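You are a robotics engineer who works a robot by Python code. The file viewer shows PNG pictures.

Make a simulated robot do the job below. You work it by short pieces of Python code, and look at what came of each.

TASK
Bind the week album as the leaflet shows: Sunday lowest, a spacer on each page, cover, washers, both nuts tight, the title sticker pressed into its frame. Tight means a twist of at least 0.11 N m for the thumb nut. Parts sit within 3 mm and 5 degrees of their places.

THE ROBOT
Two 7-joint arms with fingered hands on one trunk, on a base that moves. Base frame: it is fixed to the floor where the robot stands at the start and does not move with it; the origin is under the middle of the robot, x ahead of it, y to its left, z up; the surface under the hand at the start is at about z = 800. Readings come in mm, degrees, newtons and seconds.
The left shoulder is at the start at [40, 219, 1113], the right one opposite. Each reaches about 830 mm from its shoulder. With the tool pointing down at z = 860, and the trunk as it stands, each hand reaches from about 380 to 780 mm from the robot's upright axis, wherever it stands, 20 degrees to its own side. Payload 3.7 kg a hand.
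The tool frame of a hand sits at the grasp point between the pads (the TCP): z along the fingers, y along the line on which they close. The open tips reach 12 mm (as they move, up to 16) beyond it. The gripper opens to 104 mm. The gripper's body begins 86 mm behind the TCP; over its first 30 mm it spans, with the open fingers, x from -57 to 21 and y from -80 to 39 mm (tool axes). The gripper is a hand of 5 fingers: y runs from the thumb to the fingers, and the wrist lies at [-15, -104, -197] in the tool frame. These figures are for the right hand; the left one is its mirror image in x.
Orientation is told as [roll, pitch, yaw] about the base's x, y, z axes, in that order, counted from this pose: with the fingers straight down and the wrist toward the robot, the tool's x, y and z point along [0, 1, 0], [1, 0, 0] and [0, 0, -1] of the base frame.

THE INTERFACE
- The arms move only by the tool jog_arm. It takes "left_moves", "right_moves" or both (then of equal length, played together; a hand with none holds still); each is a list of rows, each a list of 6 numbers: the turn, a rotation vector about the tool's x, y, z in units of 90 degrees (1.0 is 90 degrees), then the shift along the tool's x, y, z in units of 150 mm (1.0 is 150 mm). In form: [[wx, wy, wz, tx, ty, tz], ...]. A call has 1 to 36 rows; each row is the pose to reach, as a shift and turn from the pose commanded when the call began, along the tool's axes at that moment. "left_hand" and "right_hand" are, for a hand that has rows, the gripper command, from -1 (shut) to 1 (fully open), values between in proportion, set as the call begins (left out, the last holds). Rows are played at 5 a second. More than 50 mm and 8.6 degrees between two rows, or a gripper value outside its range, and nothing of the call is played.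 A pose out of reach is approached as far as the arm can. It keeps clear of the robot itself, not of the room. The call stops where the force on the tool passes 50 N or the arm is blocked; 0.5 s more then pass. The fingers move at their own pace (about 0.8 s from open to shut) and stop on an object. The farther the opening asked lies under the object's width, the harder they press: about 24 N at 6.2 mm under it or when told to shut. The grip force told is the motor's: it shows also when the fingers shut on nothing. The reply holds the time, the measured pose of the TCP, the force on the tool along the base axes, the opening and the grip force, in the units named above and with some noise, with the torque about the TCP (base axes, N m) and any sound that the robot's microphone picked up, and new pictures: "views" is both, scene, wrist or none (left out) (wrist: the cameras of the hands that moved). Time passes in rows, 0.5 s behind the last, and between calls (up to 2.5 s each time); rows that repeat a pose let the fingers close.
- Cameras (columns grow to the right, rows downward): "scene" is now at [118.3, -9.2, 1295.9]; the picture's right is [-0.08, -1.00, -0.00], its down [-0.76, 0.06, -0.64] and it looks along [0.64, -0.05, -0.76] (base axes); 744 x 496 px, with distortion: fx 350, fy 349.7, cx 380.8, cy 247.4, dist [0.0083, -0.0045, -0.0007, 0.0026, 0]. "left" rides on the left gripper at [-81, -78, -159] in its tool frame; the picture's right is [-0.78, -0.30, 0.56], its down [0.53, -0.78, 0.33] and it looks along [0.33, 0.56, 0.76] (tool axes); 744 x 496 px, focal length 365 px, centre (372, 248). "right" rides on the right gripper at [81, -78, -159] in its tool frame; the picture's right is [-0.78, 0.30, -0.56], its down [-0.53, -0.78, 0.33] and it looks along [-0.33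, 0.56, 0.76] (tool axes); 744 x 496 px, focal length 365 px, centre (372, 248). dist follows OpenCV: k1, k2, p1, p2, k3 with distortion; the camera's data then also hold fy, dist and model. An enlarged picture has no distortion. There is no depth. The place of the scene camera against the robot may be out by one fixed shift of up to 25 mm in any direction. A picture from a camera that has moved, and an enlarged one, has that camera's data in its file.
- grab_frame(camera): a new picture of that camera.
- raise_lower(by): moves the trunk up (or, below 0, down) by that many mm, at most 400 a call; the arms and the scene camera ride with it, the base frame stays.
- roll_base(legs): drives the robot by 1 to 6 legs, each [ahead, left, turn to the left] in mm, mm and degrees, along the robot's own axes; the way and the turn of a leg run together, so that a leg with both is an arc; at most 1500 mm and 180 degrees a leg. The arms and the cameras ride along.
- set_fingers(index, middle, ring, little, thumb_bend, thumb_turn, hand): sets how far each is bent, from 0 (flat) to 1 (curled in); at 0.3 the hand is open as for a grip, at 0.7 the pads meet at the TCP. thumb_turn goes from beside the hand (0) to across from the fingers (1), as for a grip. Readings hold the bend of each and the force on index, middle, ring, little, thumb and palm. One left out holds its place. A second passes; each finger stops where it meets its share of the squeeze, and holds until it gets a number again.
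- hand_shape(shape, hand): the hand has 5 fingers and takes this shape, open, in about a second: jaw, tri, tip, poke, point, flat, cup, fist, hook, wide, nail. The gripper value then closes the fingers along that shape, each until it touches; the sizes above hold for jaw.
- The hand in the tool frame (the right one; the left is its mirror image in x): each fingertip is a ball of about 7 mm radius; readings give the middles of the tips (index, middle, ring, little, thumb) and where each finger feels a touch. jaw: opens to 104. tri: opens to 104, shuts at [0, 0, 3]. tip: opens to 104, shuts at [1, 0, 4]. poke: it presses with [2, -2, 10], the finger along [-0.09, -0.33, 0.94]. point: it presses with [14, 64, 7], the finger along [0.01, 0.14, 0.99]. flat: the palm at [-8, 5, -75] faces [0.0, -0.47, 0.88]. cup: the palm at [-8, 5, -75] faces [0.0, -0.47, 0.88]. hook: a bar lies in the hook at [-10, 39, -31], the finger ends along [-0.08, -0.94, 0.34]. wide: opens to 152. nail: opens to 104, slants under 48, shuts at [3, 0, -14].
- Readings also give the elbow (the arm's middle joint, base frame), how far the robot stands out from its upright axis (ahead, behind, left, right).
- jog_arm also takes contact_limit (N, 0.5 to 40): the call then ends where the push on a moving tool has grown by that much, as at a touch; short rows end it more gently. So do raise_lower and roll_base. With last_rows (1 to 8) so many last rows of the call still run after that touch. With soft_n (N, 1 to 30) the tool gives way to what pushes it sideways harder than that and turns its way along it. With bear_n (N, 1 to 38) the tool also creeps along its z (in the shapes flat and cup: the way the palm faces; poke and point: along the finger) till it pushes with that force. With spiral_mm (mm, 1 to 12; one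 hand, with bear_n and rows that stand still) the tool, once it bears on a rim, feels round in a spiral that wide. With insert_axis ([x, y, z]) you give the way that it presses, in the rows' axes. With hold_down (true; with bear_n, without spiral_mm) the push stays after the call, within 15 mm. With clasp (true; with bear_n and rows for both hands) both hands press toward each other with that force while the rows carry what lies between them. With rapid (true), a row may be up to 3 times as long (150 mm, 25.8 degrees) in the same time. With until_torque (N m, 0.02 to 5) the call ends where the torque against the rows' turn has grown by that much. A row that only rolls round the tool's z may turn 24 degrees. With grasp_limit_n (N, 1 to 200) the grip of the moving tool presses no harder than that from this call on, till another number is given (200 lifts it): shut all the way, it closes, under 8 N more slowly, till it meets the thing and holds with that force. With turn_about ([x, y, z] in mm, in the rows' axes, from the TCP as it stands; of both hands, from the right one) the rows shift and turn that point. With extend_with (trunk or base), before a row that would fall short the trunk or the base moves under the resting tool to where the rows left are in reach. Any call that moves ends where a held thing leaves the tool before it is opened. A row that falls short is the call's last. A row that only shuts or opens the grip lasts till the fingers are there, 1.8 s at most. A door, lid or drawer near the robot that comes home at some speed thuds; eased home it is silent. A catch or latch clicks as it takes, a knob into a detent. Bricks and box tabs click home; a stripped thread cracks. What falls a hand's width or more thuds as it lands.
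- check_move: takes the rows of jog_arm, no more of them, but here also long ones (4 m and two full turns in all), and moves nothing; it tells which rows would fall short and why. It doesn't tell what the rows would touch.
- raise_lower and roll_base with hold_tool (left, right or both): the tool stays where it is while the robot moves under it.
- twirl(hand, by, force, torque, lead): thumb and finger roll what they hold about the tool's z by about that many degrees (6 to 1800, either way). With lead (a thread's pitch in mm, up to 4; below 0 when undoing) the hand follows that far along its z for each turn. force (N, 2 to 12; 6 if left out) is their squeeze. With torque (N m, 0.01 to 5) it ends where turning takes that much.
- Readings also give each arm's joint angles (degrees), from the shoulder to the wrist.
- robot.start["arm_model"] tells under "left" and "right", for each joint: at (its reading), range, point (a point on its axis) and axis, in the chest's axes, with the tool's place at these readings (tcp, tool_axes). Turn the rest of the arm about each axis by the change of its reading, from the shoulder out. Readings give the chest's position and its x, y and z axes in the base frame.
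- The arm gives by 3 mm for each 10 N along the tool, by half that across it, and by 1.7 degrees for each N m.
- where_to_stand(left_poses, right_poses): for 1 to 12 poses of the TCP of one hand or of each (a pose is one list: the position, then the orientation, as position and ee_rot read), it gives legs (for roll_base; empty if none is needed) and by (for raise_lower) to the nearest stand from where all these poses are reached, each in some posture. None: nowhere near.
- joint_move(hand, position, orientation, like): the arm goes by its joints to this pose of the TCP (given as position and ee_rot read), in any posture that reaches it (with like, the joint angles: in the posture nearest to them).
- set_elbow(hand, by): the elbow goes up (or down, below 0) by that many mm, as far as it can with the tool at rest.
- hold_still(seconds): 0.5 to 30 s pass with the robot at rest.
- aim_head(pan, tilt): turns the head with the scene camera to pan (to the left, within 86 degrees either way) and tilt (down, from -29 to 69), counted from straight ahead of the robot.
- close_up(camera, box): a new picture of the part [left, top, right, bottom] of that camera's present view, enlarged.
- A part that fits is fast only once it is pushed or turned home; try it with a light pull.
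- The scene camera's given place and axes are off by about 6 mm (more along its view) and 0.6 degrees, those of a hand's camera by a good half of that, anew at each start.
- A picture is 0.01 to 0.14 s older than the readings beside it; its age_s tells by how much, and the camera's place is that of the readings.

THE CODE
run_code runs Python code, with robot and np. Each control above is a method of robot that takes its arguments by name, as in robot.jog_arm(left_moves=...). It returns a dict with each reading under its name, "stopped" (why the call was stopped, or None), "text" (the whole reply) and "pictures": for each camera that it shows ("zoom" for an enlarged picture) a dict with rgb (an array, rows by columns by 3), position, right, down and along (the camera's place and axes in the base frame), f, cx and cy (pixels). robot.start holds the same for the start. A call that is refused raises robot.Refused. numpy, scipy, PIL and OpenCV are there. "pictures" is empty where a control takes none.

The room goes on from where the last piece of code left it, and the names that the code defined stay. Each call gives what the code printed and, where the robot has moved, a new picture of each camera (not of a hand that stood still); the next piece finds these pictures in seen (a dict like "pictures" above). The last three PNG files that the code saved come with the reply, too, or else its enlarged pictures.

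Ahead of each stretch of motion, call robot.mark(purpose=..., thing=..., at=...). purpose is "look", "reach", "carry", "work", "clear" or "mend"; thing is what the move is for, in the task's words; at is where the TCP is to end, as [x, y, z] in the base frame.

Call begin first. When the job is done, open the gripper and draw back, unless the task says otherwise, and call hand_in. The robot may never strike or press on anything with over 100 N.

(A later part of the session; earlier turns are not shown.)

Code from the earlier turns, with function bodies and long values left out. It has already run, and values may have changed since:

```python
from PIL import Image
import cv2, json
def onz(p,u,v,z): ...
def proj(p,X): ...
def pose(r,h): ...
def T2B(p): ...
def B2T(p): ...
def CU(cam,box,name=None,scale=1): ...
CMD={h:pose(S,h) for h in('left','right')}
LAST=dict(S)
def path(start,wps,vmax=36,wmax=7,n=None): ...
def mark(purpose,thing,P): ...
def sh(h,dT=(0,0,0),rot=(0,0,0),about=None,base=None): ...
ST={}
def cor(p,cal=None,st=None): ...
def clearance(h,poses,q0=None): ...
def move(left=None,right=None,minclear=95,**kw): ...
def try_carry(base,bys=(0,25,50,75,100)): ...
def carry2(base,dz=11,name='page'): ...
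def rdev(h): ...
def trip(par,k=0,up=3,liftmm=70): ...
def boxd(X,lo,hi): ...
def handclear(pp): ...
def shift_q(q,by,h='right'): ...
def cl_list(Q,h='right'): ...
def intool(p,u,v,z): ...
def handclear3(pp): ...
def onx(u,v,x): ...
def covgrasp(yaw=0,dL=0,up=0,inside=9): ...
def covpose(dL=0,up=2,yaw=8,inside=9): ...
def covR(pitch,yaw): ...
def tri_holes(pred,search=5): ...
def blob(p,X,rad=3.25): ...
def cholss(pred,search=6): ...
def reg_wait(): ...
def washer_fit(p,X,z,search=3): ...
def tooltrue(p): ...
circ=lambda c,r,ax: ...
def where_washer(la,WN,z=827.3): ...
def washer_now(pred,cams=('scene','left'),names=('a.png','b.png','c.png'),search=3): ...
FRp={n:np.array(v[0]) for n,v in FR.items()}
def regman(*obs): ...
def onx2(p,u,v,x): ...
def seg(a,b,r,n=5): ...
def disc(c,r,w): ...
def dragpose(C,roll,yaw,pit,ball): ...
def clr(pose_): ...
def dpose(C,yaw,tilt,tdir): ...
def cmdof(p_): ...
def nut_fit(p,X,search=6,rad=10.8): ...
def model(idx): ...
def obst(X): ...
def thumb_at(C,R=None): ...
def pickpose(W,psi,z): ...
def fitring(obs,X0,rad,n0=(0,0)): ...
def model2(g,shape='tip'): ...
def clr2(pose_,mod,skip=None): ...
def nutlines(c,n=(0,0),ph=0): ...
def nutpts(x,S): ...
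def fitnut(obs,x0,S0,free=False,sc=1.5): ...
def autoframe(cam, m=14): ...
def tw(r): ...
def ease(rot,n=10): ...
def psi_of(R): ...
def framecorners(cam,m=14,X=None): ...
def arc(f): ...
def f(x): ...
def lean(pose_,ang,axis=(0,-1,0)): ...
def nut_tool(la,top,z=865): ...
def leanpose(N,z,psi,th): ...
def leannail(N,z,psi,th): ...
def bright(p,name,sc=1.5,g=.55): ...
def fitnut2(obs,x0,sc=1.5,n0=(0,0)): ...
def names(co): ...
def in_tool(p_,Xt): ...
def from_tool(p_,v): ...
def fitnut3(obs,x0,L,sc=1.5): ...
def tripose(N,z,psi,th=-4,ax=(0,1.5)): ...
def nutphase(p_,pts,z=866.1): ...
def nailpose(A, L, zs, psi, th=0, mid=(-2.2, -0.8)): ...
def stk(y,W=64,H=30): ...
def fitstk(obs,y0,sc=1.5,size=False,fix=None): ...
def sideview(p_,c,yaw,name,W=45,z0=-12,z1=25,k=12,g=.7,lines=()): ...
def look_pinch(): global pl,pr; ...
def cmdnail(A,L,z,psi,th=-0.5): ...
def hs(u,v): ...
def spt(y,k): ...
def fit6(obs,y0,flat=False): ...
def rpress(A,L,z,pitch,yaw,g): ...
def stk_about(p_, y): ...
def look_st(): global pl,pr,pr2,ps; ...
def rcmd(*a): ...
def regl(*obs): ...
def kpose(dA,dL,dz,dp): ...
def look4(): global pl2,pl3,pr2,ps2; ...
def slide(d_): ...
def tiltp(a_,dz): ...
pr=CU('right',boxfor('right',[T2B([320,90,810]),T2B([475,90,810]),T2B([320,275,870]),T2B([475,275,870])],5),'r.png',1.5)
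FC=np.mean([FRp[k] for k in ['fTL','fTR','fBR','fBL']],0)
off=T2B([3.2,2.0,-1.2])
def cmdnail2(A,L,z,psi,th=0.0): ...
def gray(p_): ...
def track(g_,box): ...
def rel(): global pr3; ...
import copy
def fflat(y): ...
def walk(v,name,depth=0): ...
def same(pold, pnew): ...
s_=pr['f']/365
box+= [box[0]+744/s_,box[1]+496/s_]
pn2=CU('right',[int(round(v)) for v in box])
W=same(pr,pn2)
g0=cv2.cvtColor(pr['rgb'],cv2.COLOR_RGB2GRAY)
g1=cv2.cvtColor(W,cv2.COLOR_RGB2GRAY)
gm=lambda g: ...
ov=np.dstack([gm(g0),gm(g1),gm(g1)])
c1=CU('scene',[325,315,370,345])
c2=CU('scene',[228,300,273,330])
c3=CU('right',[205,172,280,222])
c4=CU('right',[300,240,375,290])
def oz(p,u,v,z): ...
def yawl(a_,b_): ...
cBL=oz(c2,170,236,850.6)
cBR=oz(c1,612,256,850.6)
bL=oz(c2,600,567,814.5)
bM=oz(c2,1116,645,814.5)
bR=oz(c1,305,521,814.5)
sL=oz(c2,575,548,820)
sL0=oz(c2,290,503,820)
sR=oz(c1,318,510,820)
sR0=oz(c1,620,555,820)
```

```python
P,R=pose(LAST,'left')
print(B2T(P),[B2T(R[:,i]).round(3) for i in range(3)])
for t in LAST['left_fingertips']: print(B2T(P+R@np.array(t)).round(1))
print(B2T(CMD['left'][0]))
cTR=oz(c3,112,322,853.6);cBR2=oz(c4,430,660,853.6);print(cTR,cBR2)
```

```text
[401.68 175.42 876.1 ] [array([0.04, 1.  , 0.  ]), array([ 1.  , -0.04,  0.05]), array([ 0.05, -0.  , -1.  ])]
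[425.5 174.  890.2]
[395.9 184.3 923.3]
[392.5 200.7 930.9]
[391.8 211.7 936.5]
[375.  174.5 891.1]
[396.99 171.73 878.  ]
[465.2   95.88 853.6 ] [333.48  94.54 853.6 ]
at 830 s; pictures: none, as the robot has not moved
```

```python
P,R=pose(LAST,'left');Pc,Rc=CMD['left']
ti=np.array(LAST['left_fingertips'][0]);I0=B2T(P+R@ti);ab=Pc+Rc@ti
def ipose(X,a_): return sh('left',dT=np.array(X)-I0,rot=(0,a_,0),about=ab,base=(Pc,Rc))
wps=[ipose((466,155,880),14),ipose((475,150,866),15),ipose((475.5,150,855),15)]
move(left=wps,check=True)
print(clearance('left',path(CMD['left'],wps))[0])
refc=CU('right',[300,240,375,290])
mark('mend','cover',wps[-1][0]+(P-Pc))
r=move(left=wps,vmax=20,contact_limit=5)
P,R=pose(LAST,'left')
for t in LAST['left_fingertips']: print(B2T(P+R@np.array(t)).round(1))
a=CU('right',[160,190,280,270],'a.png',1.5)
c4n=CU('right',[300,240,375,290]);bright(c4n,'b.png')
```

```text
5 every row is in reach
left fingertips at the last pose, as now bent (base frame): [[497.0, 31.0, 858.0], [479.0, 47.0, 897.0], [483.0, 63.0, 905.0], [486.0, 74.0, 911.0], [450.0, 44.0, 871.0]]
261.1687171140188
t 835.0 stopped None chest [0.8, -2.5, 1107.8]
left T [449.12 150.55 850.2 ] err [4.97 2.78 0.7 ] [-0.52 -0.3  -0.46] F [ 0.55 -0.59  0.4 ] M [ 0.03  0.01 -0.04] gap 35.7 gf 0.1 [0.0, 0.0, 0.1, 0.0, 0.1, 0.0]
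   q [81.5, 28.7, -87.6, 104.9, 60.4, -77.2, 62.4] elb [ 233.  421. 1067.] tips [[-0.4, 24.6, -12.8], [8.7, -3.7, -47.4], [24.9, -7.4, -55.2], [35.9, -8.3, -60.9], [-2.1, -25.8, -16.4]]
[475.8 149.1 857.7]
[455.7 159.6 897.2]
[454.4 176.  905.4]
[455.1 187.1 911. ]
[427.2 149.7 871.6]
at 836 s; pictures: scene, left, a.png, b.png
```

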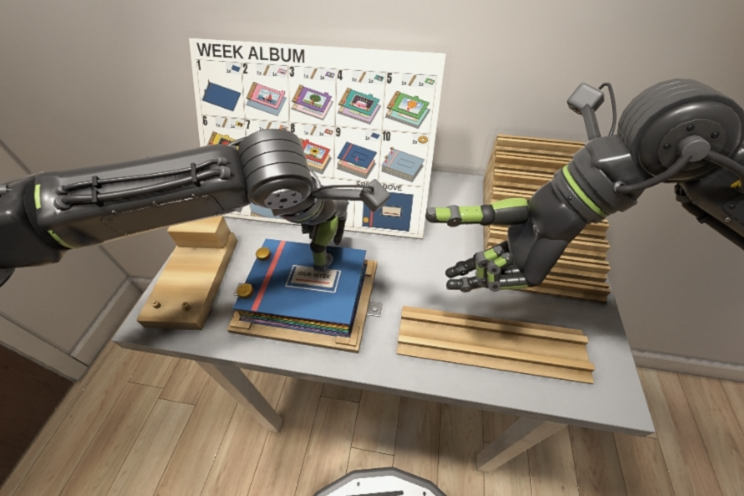

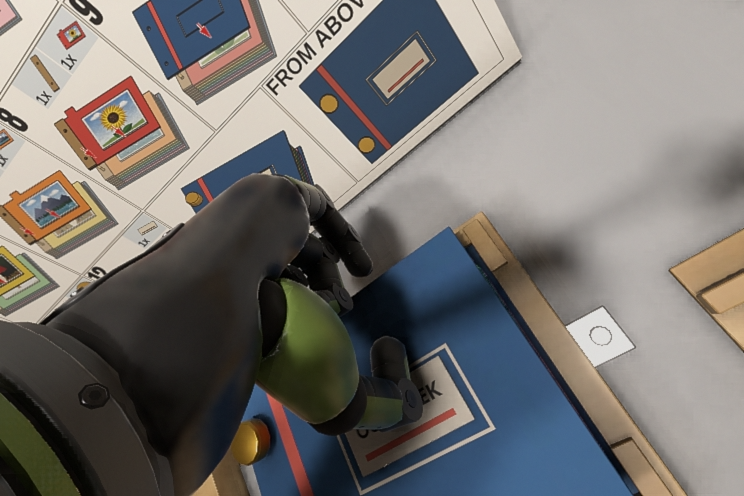

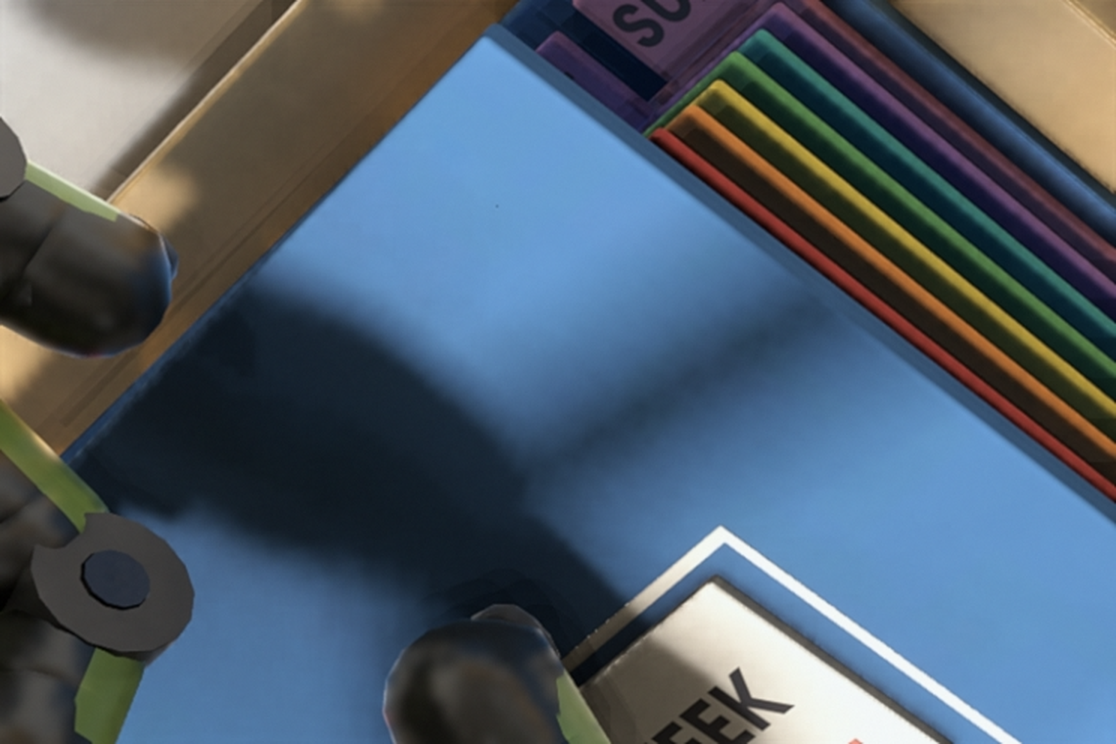

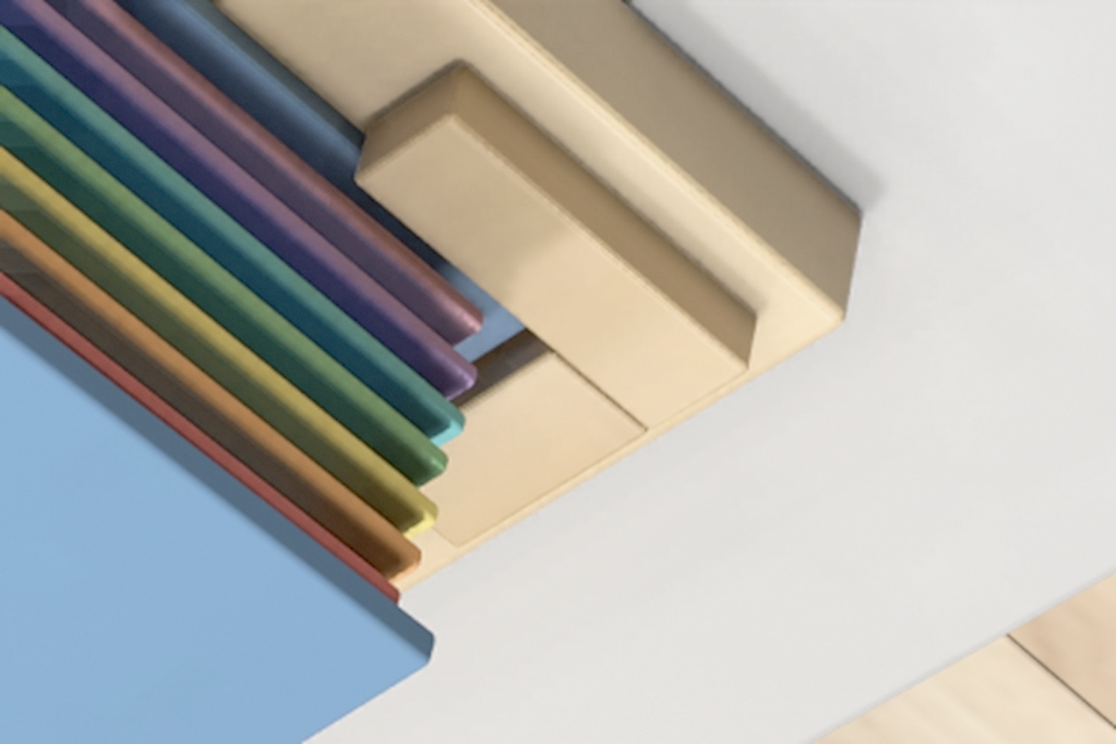

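```python
G0=cv2.cvtColor(c4n['rgb'],cv2.COLOR_RGB2GRAY).astype(np.float32)
def trk(g_,box,m_=40):
    x0,y0,x1,y1=[int(v/1.5) for v in box];T_=G0[y0:y1,x0:x1]
    gp=cv2.copyMakeBorder(g_,m_,m_,m_,m_,cv2.BORDER_REPLICATE)
    res=cv2.matchTemplate(gp[y0:y1+2*m_,x0:x1+2*m_],T_,cv2.TM_CCOEFF_NORMED);j,i=np.unravel_index(res.argmax(),res.shape)
    return np.array([i-m_,j-m_],float),res.max()
def Jat(X):
    q=cor(c4n);X=np.array(X,float);return np.array([proj(q,T2B(X+d))-proj(q,T2B(X)) for d in([1,0,0],[0,1,0])]).T
def cov():
    global c4m
    c4m=CU('right',[300,240,375,290]);g_=cv2.cvtColor(c4m['rgb'],cv2.COLOR_RGB2GRAY).astype(np.float32)
    c_,s1_=trk(g_,(400,625,460,690));j_,s2_=trk(g_,(420,40,510,130));p_,s3_=trk(g_,(400,400,475,490))
    return np.linalg.solve(Jat((333,95,853.6)),c_-j_).round(2),np.linalg.solve(Jat((333,98,830)),p_-j_).round(2),np.round([s1_,s2_,s3_],2)
mark('mend','cover',pose(LAST,'left')[0]+T2B((-6.5,0,-3.5)))
r=move(left=[sh('left',dT=(-1.5,0,-3.3)),sh('left',dT=(-3,0,-3.5))],vmax=5,quiet=True)
for i in range(10):
    P,R=pose(r,'left');c_=cov()
    print(B2T(P+R@ti).round(1),r['left_finger forces'],B2T(r['left_force']),c_)
    if c_[0][0]<-2.0 or max(r['left_finger forces'])>3.5: break
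    r=move(left=[sh('left',dT=(-0.6,0,0))],quiet=True)
bright(c4m,'b.png');a=CU('right',[160,190,280,270],'a.png',1.5)
```

```text
[472.4 147.7 854.8] [0.1, 0.0, 0.0, 0.1, 0.1, 0.1] [-0.8   0.32 -0.6 ] (array([-0.1,  0.1]), array([-0.1,  0.1]), array([1., 1., 1.], dtype=float32))
[471.3 148.4 855.2] [0.2, 0.0, 0.0, 0.1, 0.1, 0.0] [0.19 0.05 0.2 ] (array([-0.41,  0.15]), array([-0.1,  0.1]), array([1., 1., 1.], dtype=float32))
[472.3 148.8 854. ] [0.2, 0.0, 0.0, 0.0, 0.1, 0.1] [-0.12  0.07  0.2 ] (array([-0.92,  0.39]), array([-0.53,  0.24]), array([1.  , 1.  , 0.98], dtype=float32))
[470.  148.1 853.8] [0.3, 0.1, 0.1, 0.0, 0.1, 0.0] [ 0.44 -0.1   1.1 ] (array([-2.16,  0.83]), array([-0.85,  0.28]), array([1.  , 1.  , 0.95], dtype=float32))
at 840 s; pictures: scene, left, b.png, a.png
```

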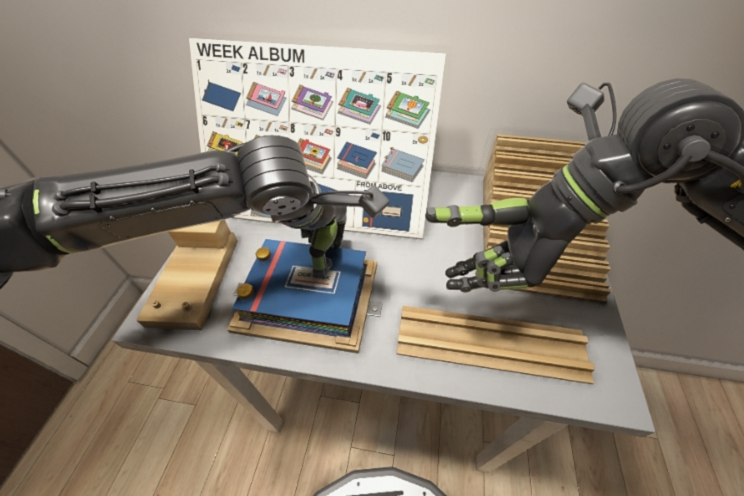

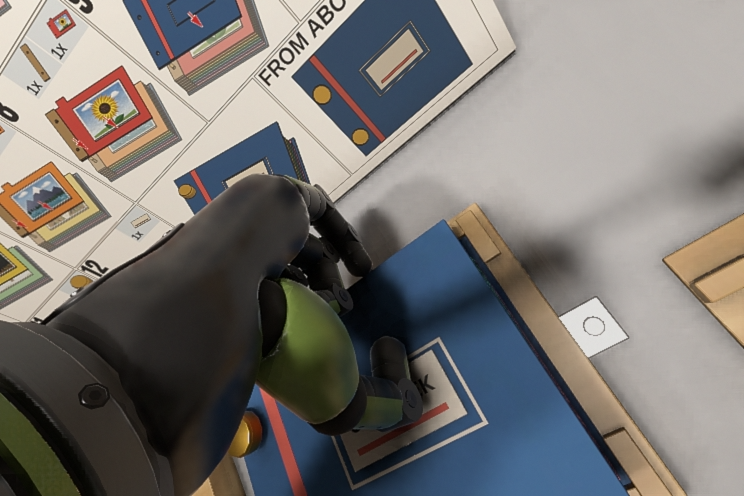

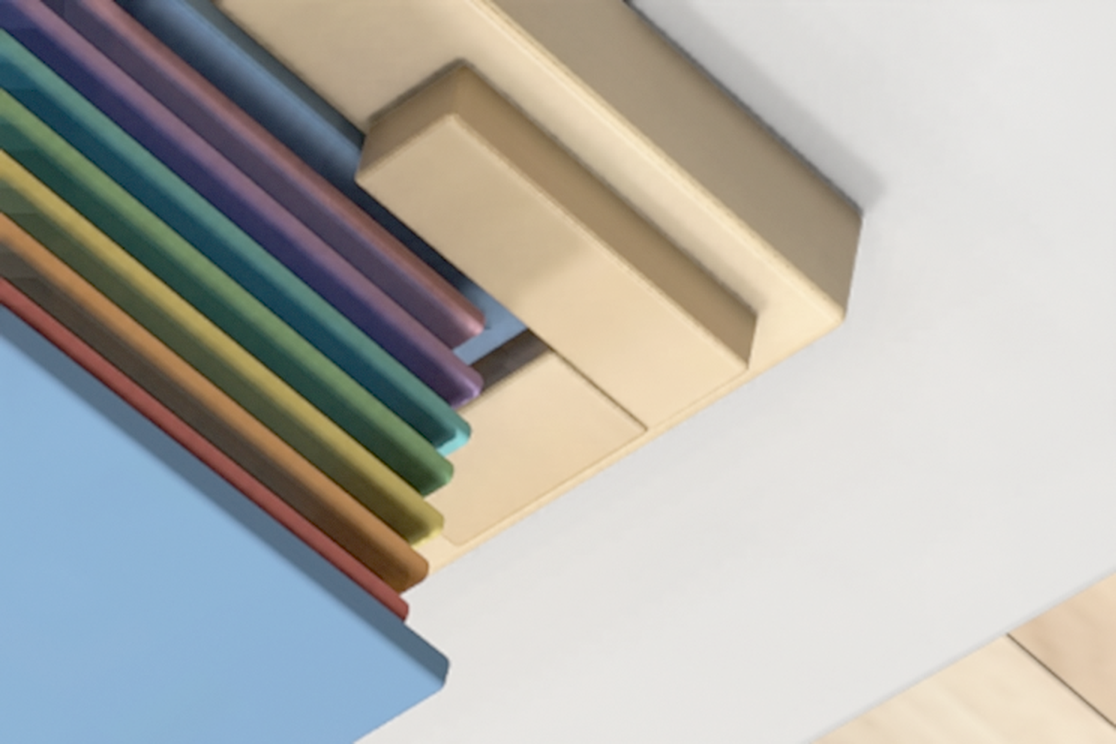

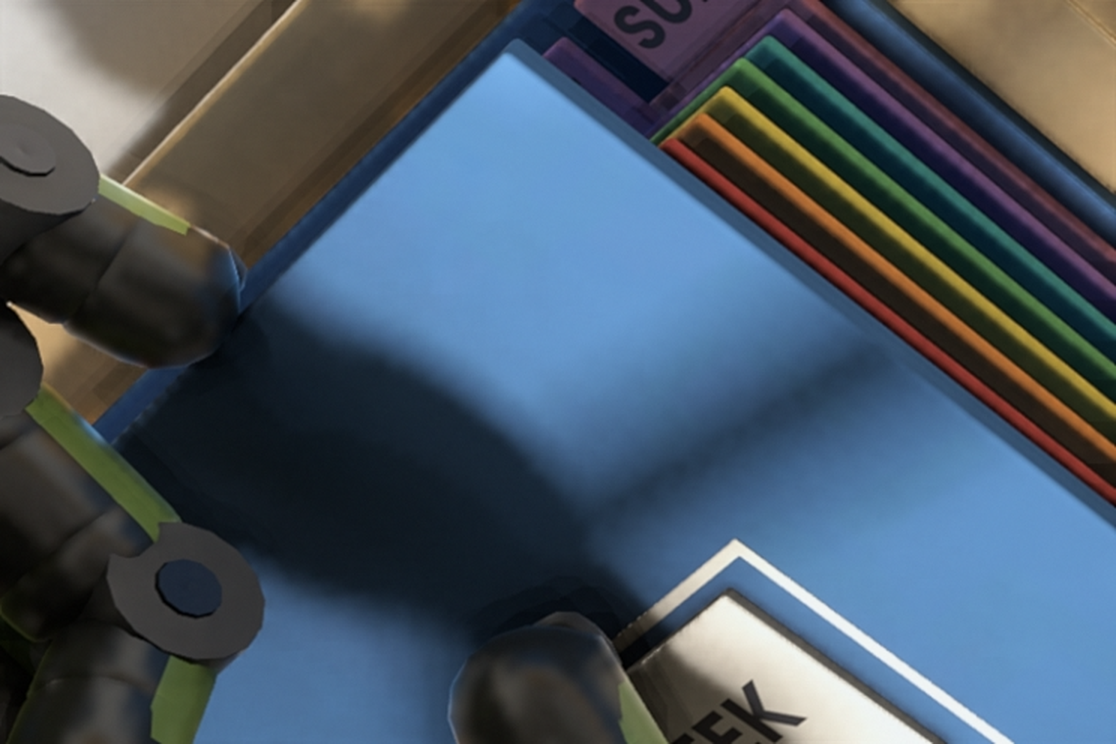

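```python
P0=pose(LAST,'left')[0];b0=CMD['left']
w1=[sh('left',dT=(3,0,1.5),base=b0),sh('left',dT=(4,1,12),base=b0),sh('left',dT=(0,10,40),rot=(0,-3,0),base=b0)]
w2=[sh('left',dT=(-20,70,85),rot=(0,-8,0),base=b0),sh('left',dT=(-45,175,105),rot=(0,-12,0),base=b0)]
move(left=w1+w2,check=True);print(clearance('left',path(b0,w1+w2))[0])
mark('clear','cover',P0+T2B((-45,175,105)))
r=move(left=w1,vmax=16,quiet=True);print(r['stopped'],r['left_finger forces'])
r=move(left=w2,lg=104)
print(cov())
a=CU('scene',[215,225,395,360],'a.png',1.5)
b=CU('right',[140,170,360,370],'b.png',1.5)
c=CU('scene',[190,30,455,250],'c.png',1.5)
```

```text
9 every row is in reach
left fingertips at the last pose, as now bent (base frame): [[489.0, 215.0, 963.0], [464.0, 232.0, 997.0], [465.0, 249.0, 1005.0], [467.0, 260.0, 1011.0], [440.0, 228.0, 966.0]]
268.20867896308977
None [0.0, 0.0, 0.0, 0.0, 0.0, 0.1]
t 845.6 stopped None chest [1.9, -0.0, 1108.4]
left T [402.53 324.36 950.8 ] err [ 8.18  1.59 -0.2 ] [-0.05 -0.33 -0.51] F [-0.09  0.8  -0.3 ] M [-0.   -0.02  0.  ] gap 98.7 gf 0.1 [0.1, 0.1, 0.1, 0.0, 0.1, 0.0]
   q [87.2, 64.2, -78.5, 121.2, 68.8, -70.4, 43.5] elb [  69.  529. 1106.] tips [[-0.1, 58.3, 2.1], [8.7, -3.7, -47.4], [24.9, -7.4, -55.2], [35.9, -8.3, -60.9], [0.4, -60.5, 1.8]]
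(array([-2.07,  0.73]), array([-0.85,  0.28]), array([0.99, 1.  , 0.96], dtype=float32))
at 847 s; pictures: scene, left, a.png, b.png, c.png
```

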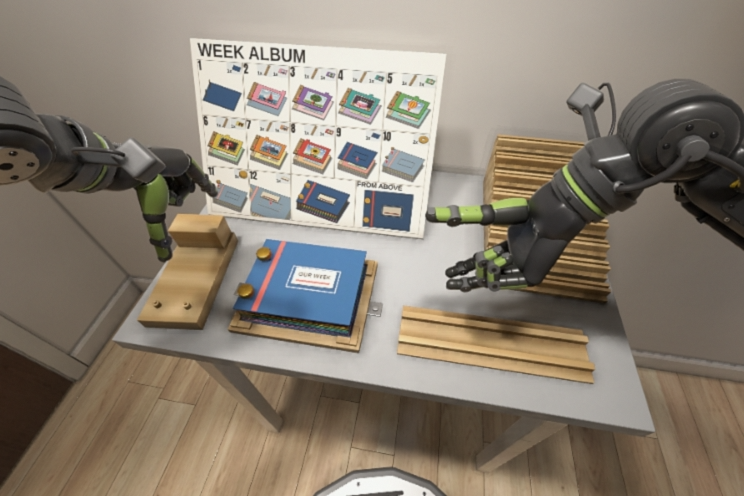

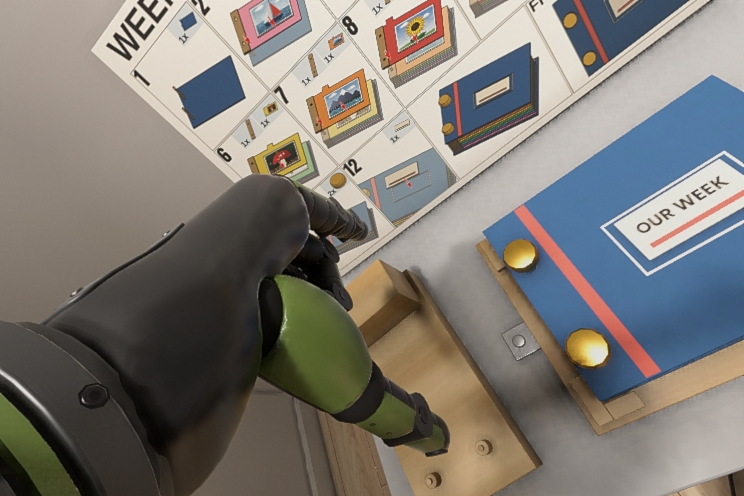

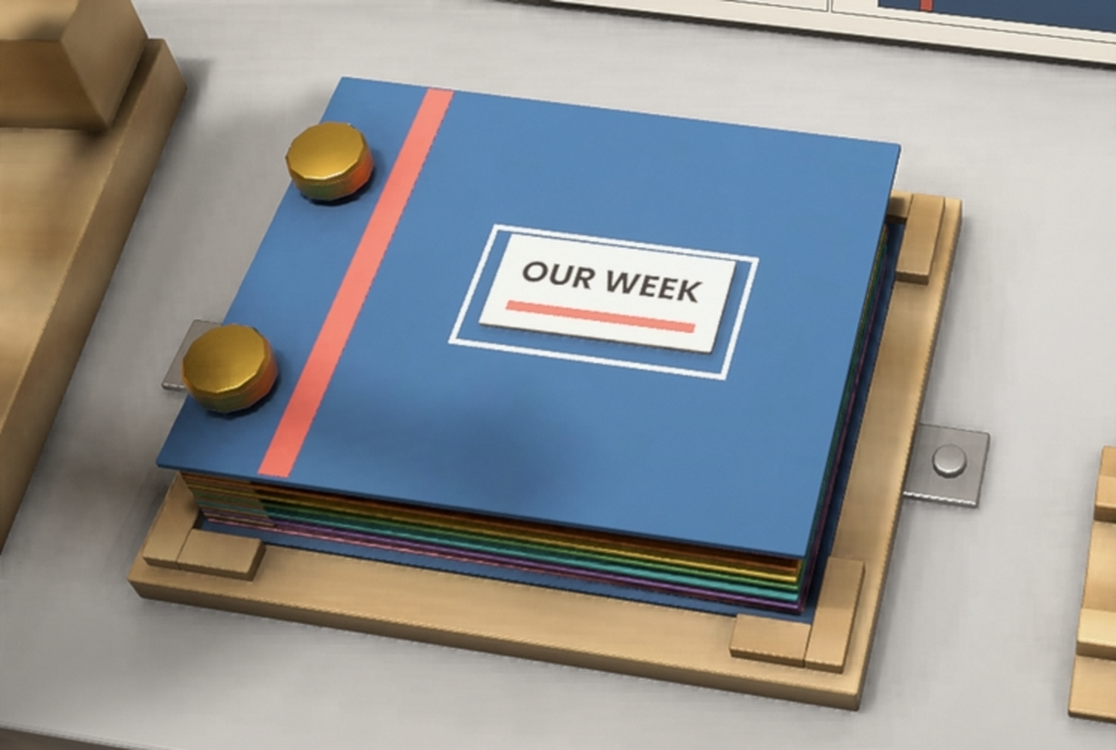

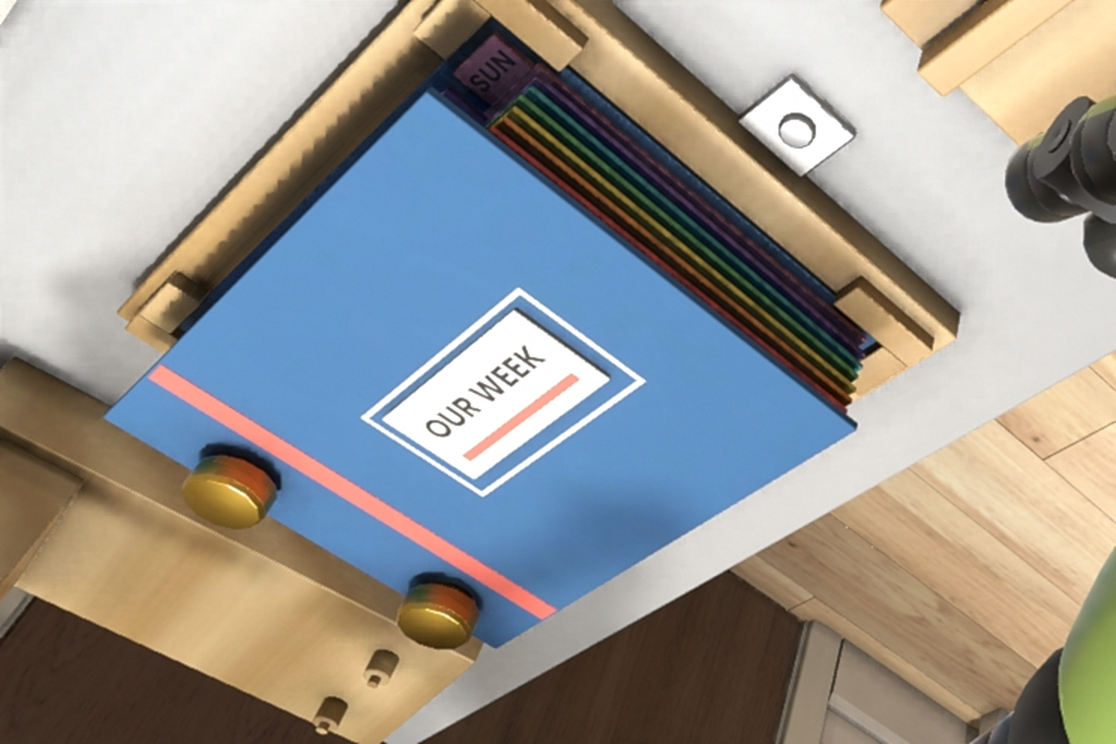

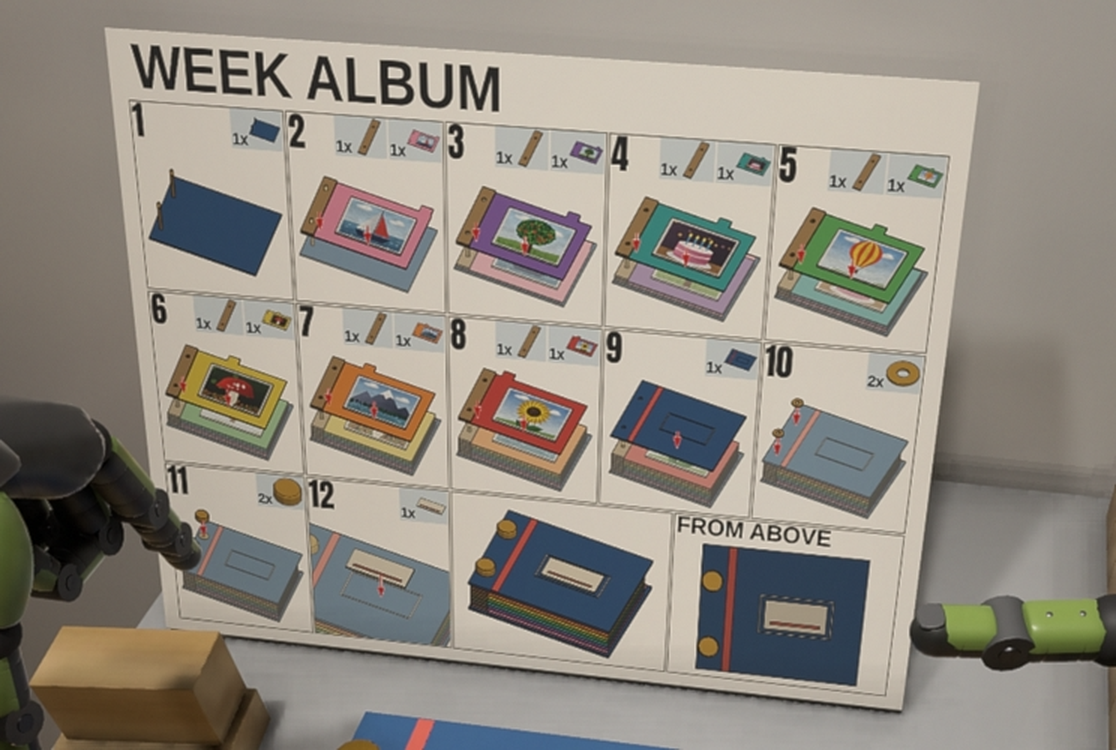

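```python
sS=CU('scene',[282,258,346,300],'a.png',1.5)
sL_=CU('left',[590,145,744,290],'b.png',1.5)
sR_=CU('right',[192,238,282,318],'c.png',1.5)
```

```text
at 850 s; pictures: a.png, b.png, c.png
```

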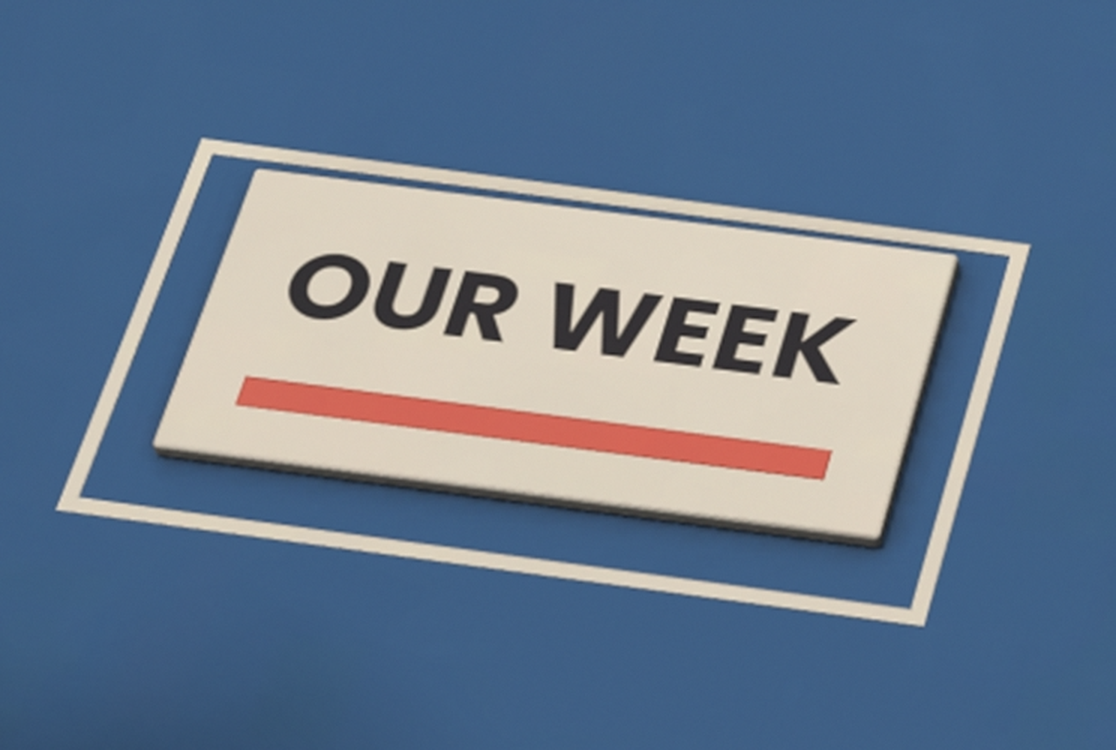

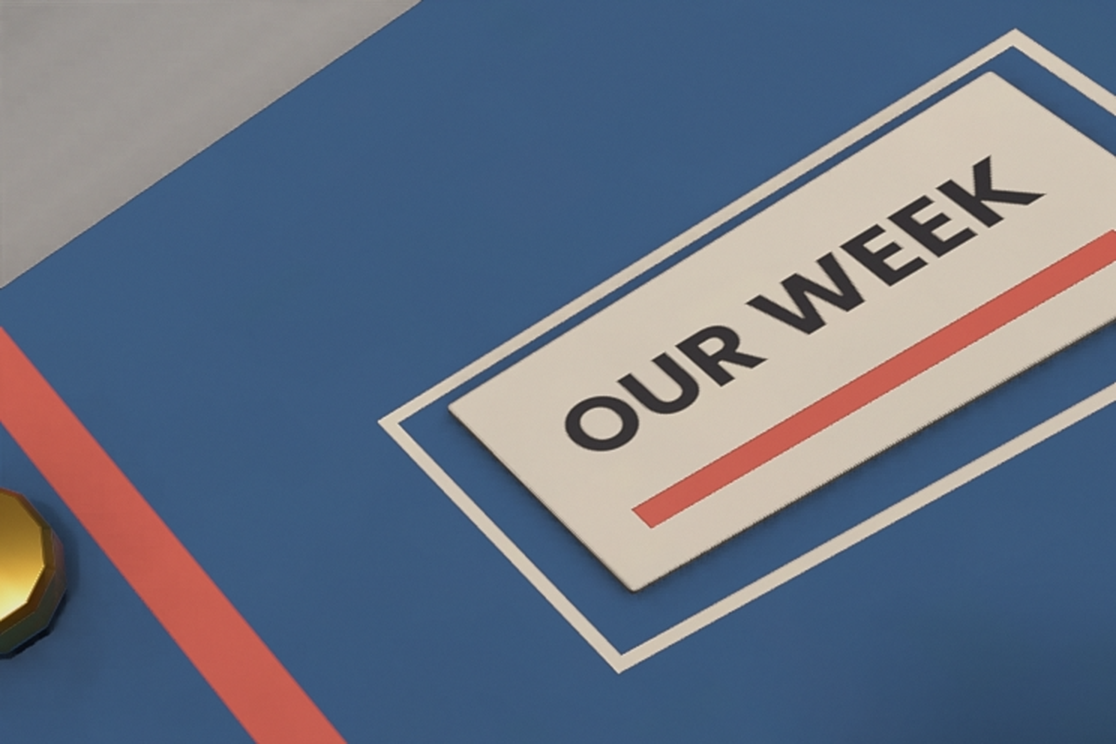

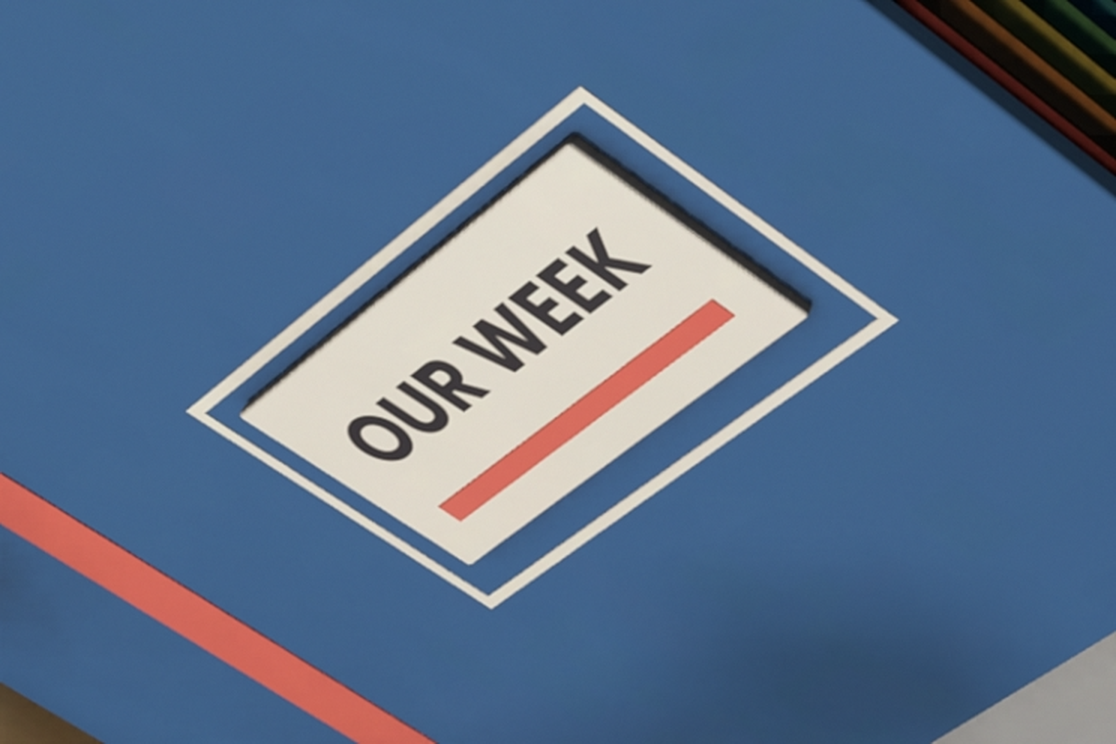

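```python
STsave=copy.deepcopy(ST)
regl((sS,'fTL',202,137),(sS,'fTR',1031,244),(sS,'fBR',924,627),(sS,'fBL',55,510))
regl((sL_,'fTL',378,421),(sL_,'fTR',1016,28),(sL_,'fBL',619,674),(sL_,'fBL-fBR',1116,398),(sL_,'fTR-fBR',1116,98))
regl((sR_,'fTL',186,411),(sR_,'fTR',581,86),(sR_,'fBR',899,320),(sR_,'fBL',492,610))
y=fit6([(sS,'FL',256,168),(sS,'FR',957,255),(sS,'NR',880,540),(sS,'NL',152,447),(sS,'rTL',245,376),(sS,'rBL',235,404),(sS,'rTR',832,451),(sS,'rBR',824,480),
 (sL_,'FL',448,406),(sL_,'FR',991,70),(sL_,'NL',634,592),(sL_,'rTL',631,509),(sL_,'rBL',652,528),
 (sR_,'FL',240,414),(sR_,'FR',571,141),(sR_,'NR',809,314),(sR_,'NL',470,566),(sR_,'rTL',438,506),(sR_,'rBL',460,521),(sR_,'rTR',713,299),(sR_,'rBR',735,315)],np.array([*FC[:2],855.3,0,0,0]))
ST.clear();ST.update(STsave)
n1=CU('right',[150,278,216,322]);n2=CU('right',[213,312,279,356])
bright(n1,'a.png');bright(n2,'b.png')
n3=CU('scene',[228,242,290,304]);bright(n3,'c.png')
```

```text
scene [-0.44  0.38  0.39 -0.07  0.08  0.4 ] [ 0.2  0.2 -0.1 -0.2  0.   0.3 -0.1 -0.4]
left [-1.03  0.46  0.66  0.16  0.07  0.35] [ 0.4  0.2 -0.6  0.3 -0.6 -0.7 -0.9  0.7]
right [ 0.68  1.98 -0.16  0.02 -0.19  0.29] [ 0.1  0.2 -0.1  0.   0.4  0.2 -0.4 -0.5]
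sticker A,L,z,yaw,rollA,pitchL [398.17 167.53 855.31   0.03   0.02   0.6 ] rms 0.15 off [ 1.67 -0.68  1.71]
at 853 s; pictures: a.png, b.png, c.png
```

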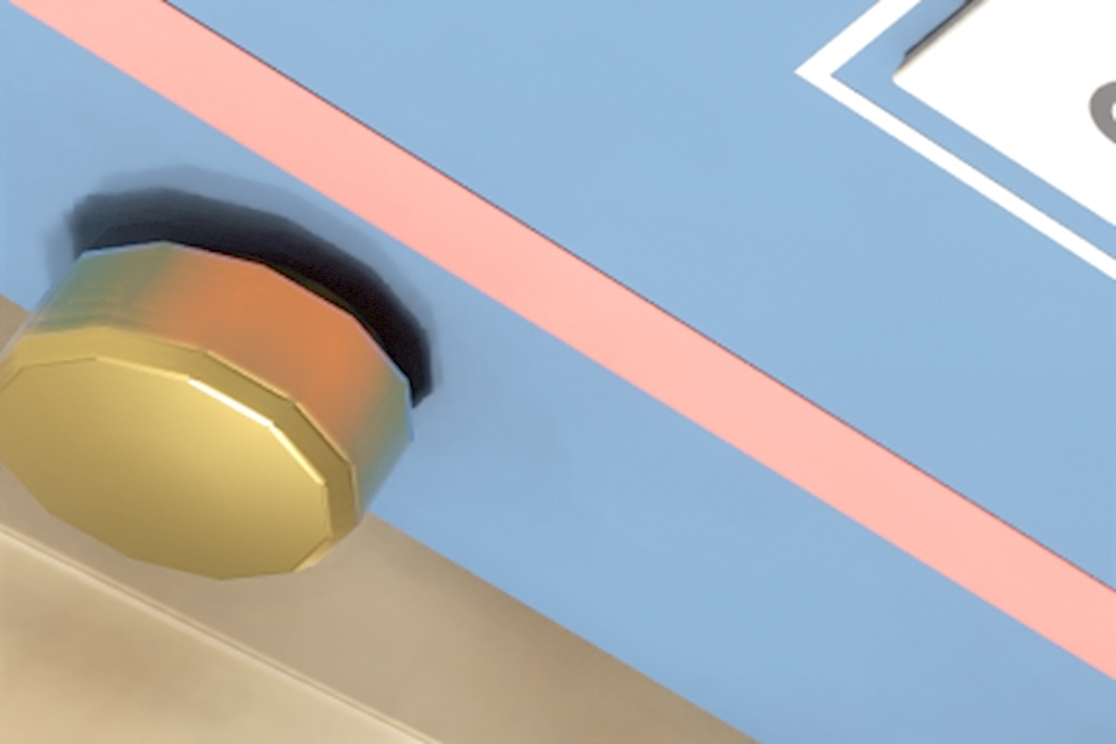

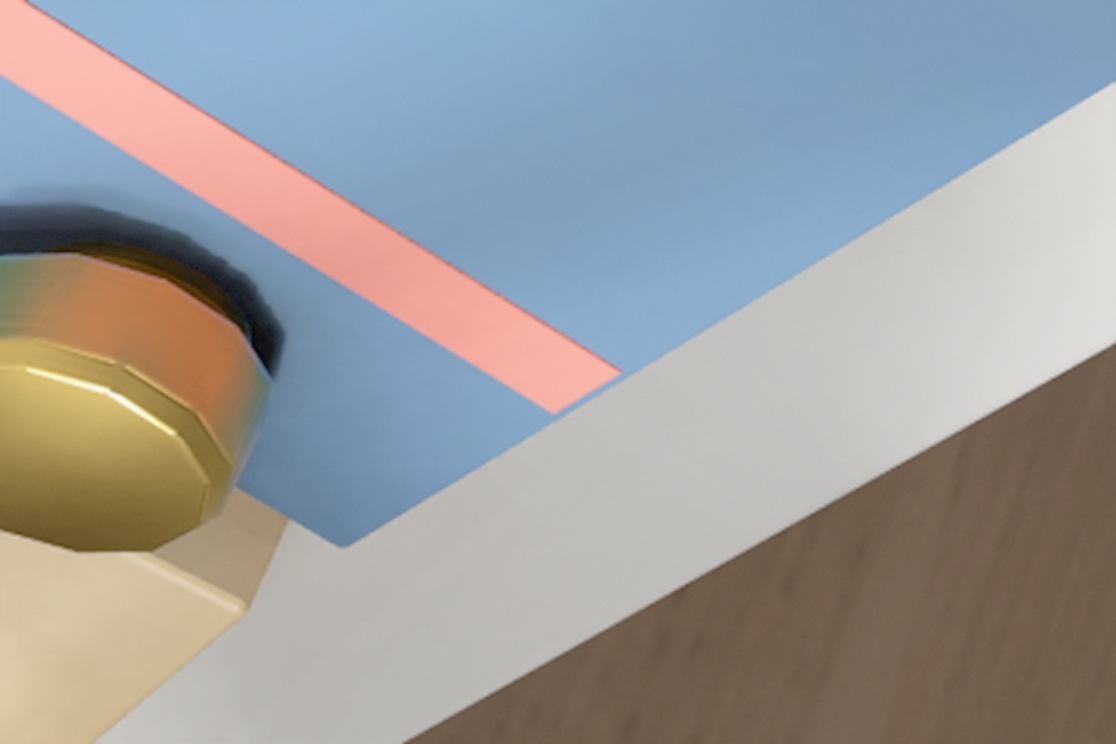

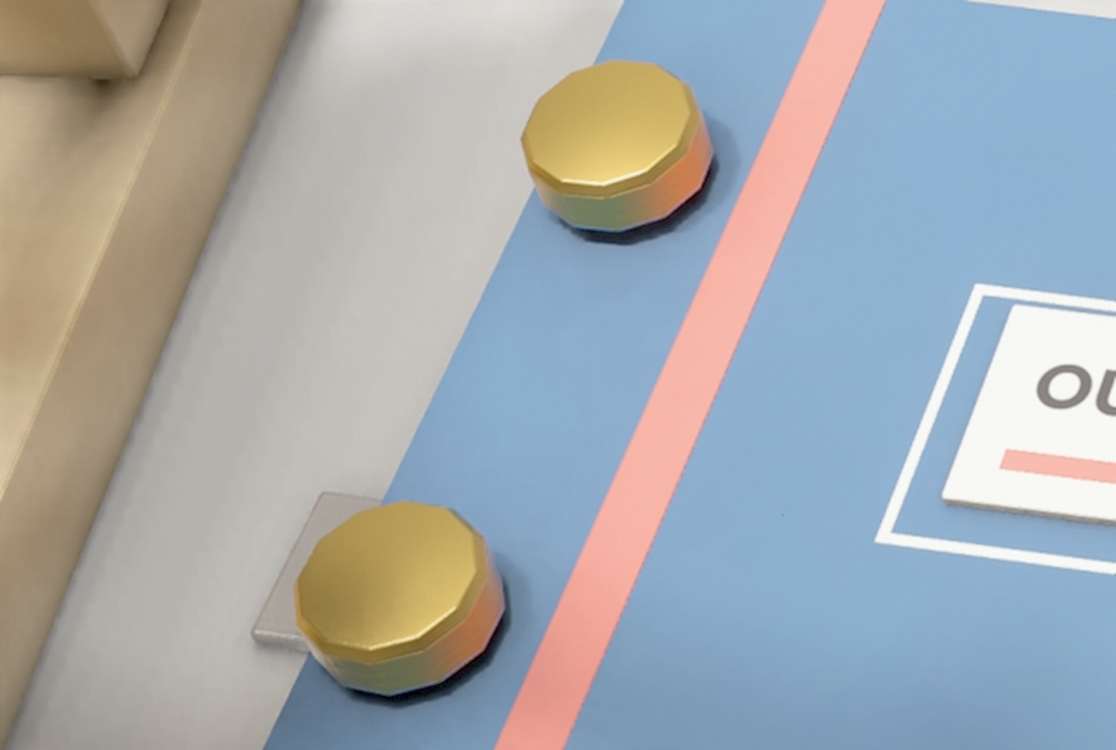

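```python
print(off,B2T(off))
for nm,uv in dict(FL=(256,168),FR=(957,255),NR=(880,540),NL=(152,447)).items(): print(nm,oz(sS,*uv,855.3).round(1))
for nm,uv in dict(fTL=(202,137),fTR=(1031,244),fBR=(924,627),fBL=(55,510)).items(): print(nm,oz(sS,*uv,853.6).round(1),FRp[nm])
w=cmdnail2(398.5,167.5,853.6,89.5);print(B2T(w[0]),[B2T(w[1][:,i]).round(3) for i in range(3)])
```

```text
[ 3.58  1.19 -1.2 ] [ 3.2  2.  -1.2]
FL [413.2 199.9 855.3]
FR [413.7 136.  855.3]
NR [383.7 135.4 855.3]
NL [383.1 199.5 855.3]
fTL [416.9 206.4 853.6] [416.76 206.16 853.6 ]
fTR [417.  130.2 853.6] [416.36 130.04 853.6 ]
fBR [376.9 130.1 853.6] [376.22 130.14 853.6 ]
fBL [376.6 206.4 853.6] [376.69 206.47 853.6 ]
[396.32 167.99 846.3 ] [array([0.01, 1.  , 0.  ]), array([ 1.  , -0.01,  0.  ]), array([ 0.,  0., -1.])]
at 853 s; pictures: none, as the robot has not moved
```

```python
SC=np.array([398.4,167.7])
def np_(z,dA=0,dL=0):
    w_=cmdnail2(SC[0]+dA,SC[1]+dL,z,89.8);return (w_[0]-T2B((1.3,0.8,0)),w_[1])
wps=[np_(925,-3,75),np_(885,0,12),np_(861)]
move(left=wps,check=True);print(clearance('left',path(CMD['left'],wps))[0])
mark('reach','title sticker',T2B((*SC,847)))
r=move(left=wps,lg=34,vmax=30)
P,R=pose(r,'left')
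T_=[B2T(P+R@np.array(t)) for t in r['left_fingertips']];print(T_[0].round(1),T_[4].round(1),((T_[0]+T_[4])/2).round(1))
a=CU('right',[185,230,305,325],'a.png',1.5)
b=CU('left',[300,200,510,400],'b.png',1.5)
```

```text
7 every row is in reach
left fingertips at the last pose, as now bent (base frame): [[485.0, 56.0, 852.0], [426.0, 81.0, 901.0], [427.0, 97.0, 909.0], [429.0, 108.0, 915.0], [370.0, 86.0, 851.0]]
248.27668816034281
t 857.9 stopped None chest [2.1, -1.6, 1104.7]
left T [401.62 169.34 855.1 ] err [6.71 1.94 1.4 ] [-0.3 -0.4 -0.5] F [-0.   -0.82 -0.4 ] M [ 0.01 -0.02 -0.01] gap 34.6 gf 0.0 [0.0, 0.0, 0.0, 0.0, 0.0, 0.0]
   q [78.0, 38.9, -88.3, 126.0, 43.0, -79.8, 75.7] elb [ 188.  459. 1054.] tips [[-2.2, 25.5, -14.1], [8.7, -3.7, -47.4], [24.9, -7.4, -55.2], [35.9, -8.3, -60.9], [-1.6, -25.0, -15.2]]
[427.  166.9 869.4] [376.5 168.1 870.1] [401.7 167.5 869.8]
at 859 s; pictures: scene, left, a.png, b.png
```

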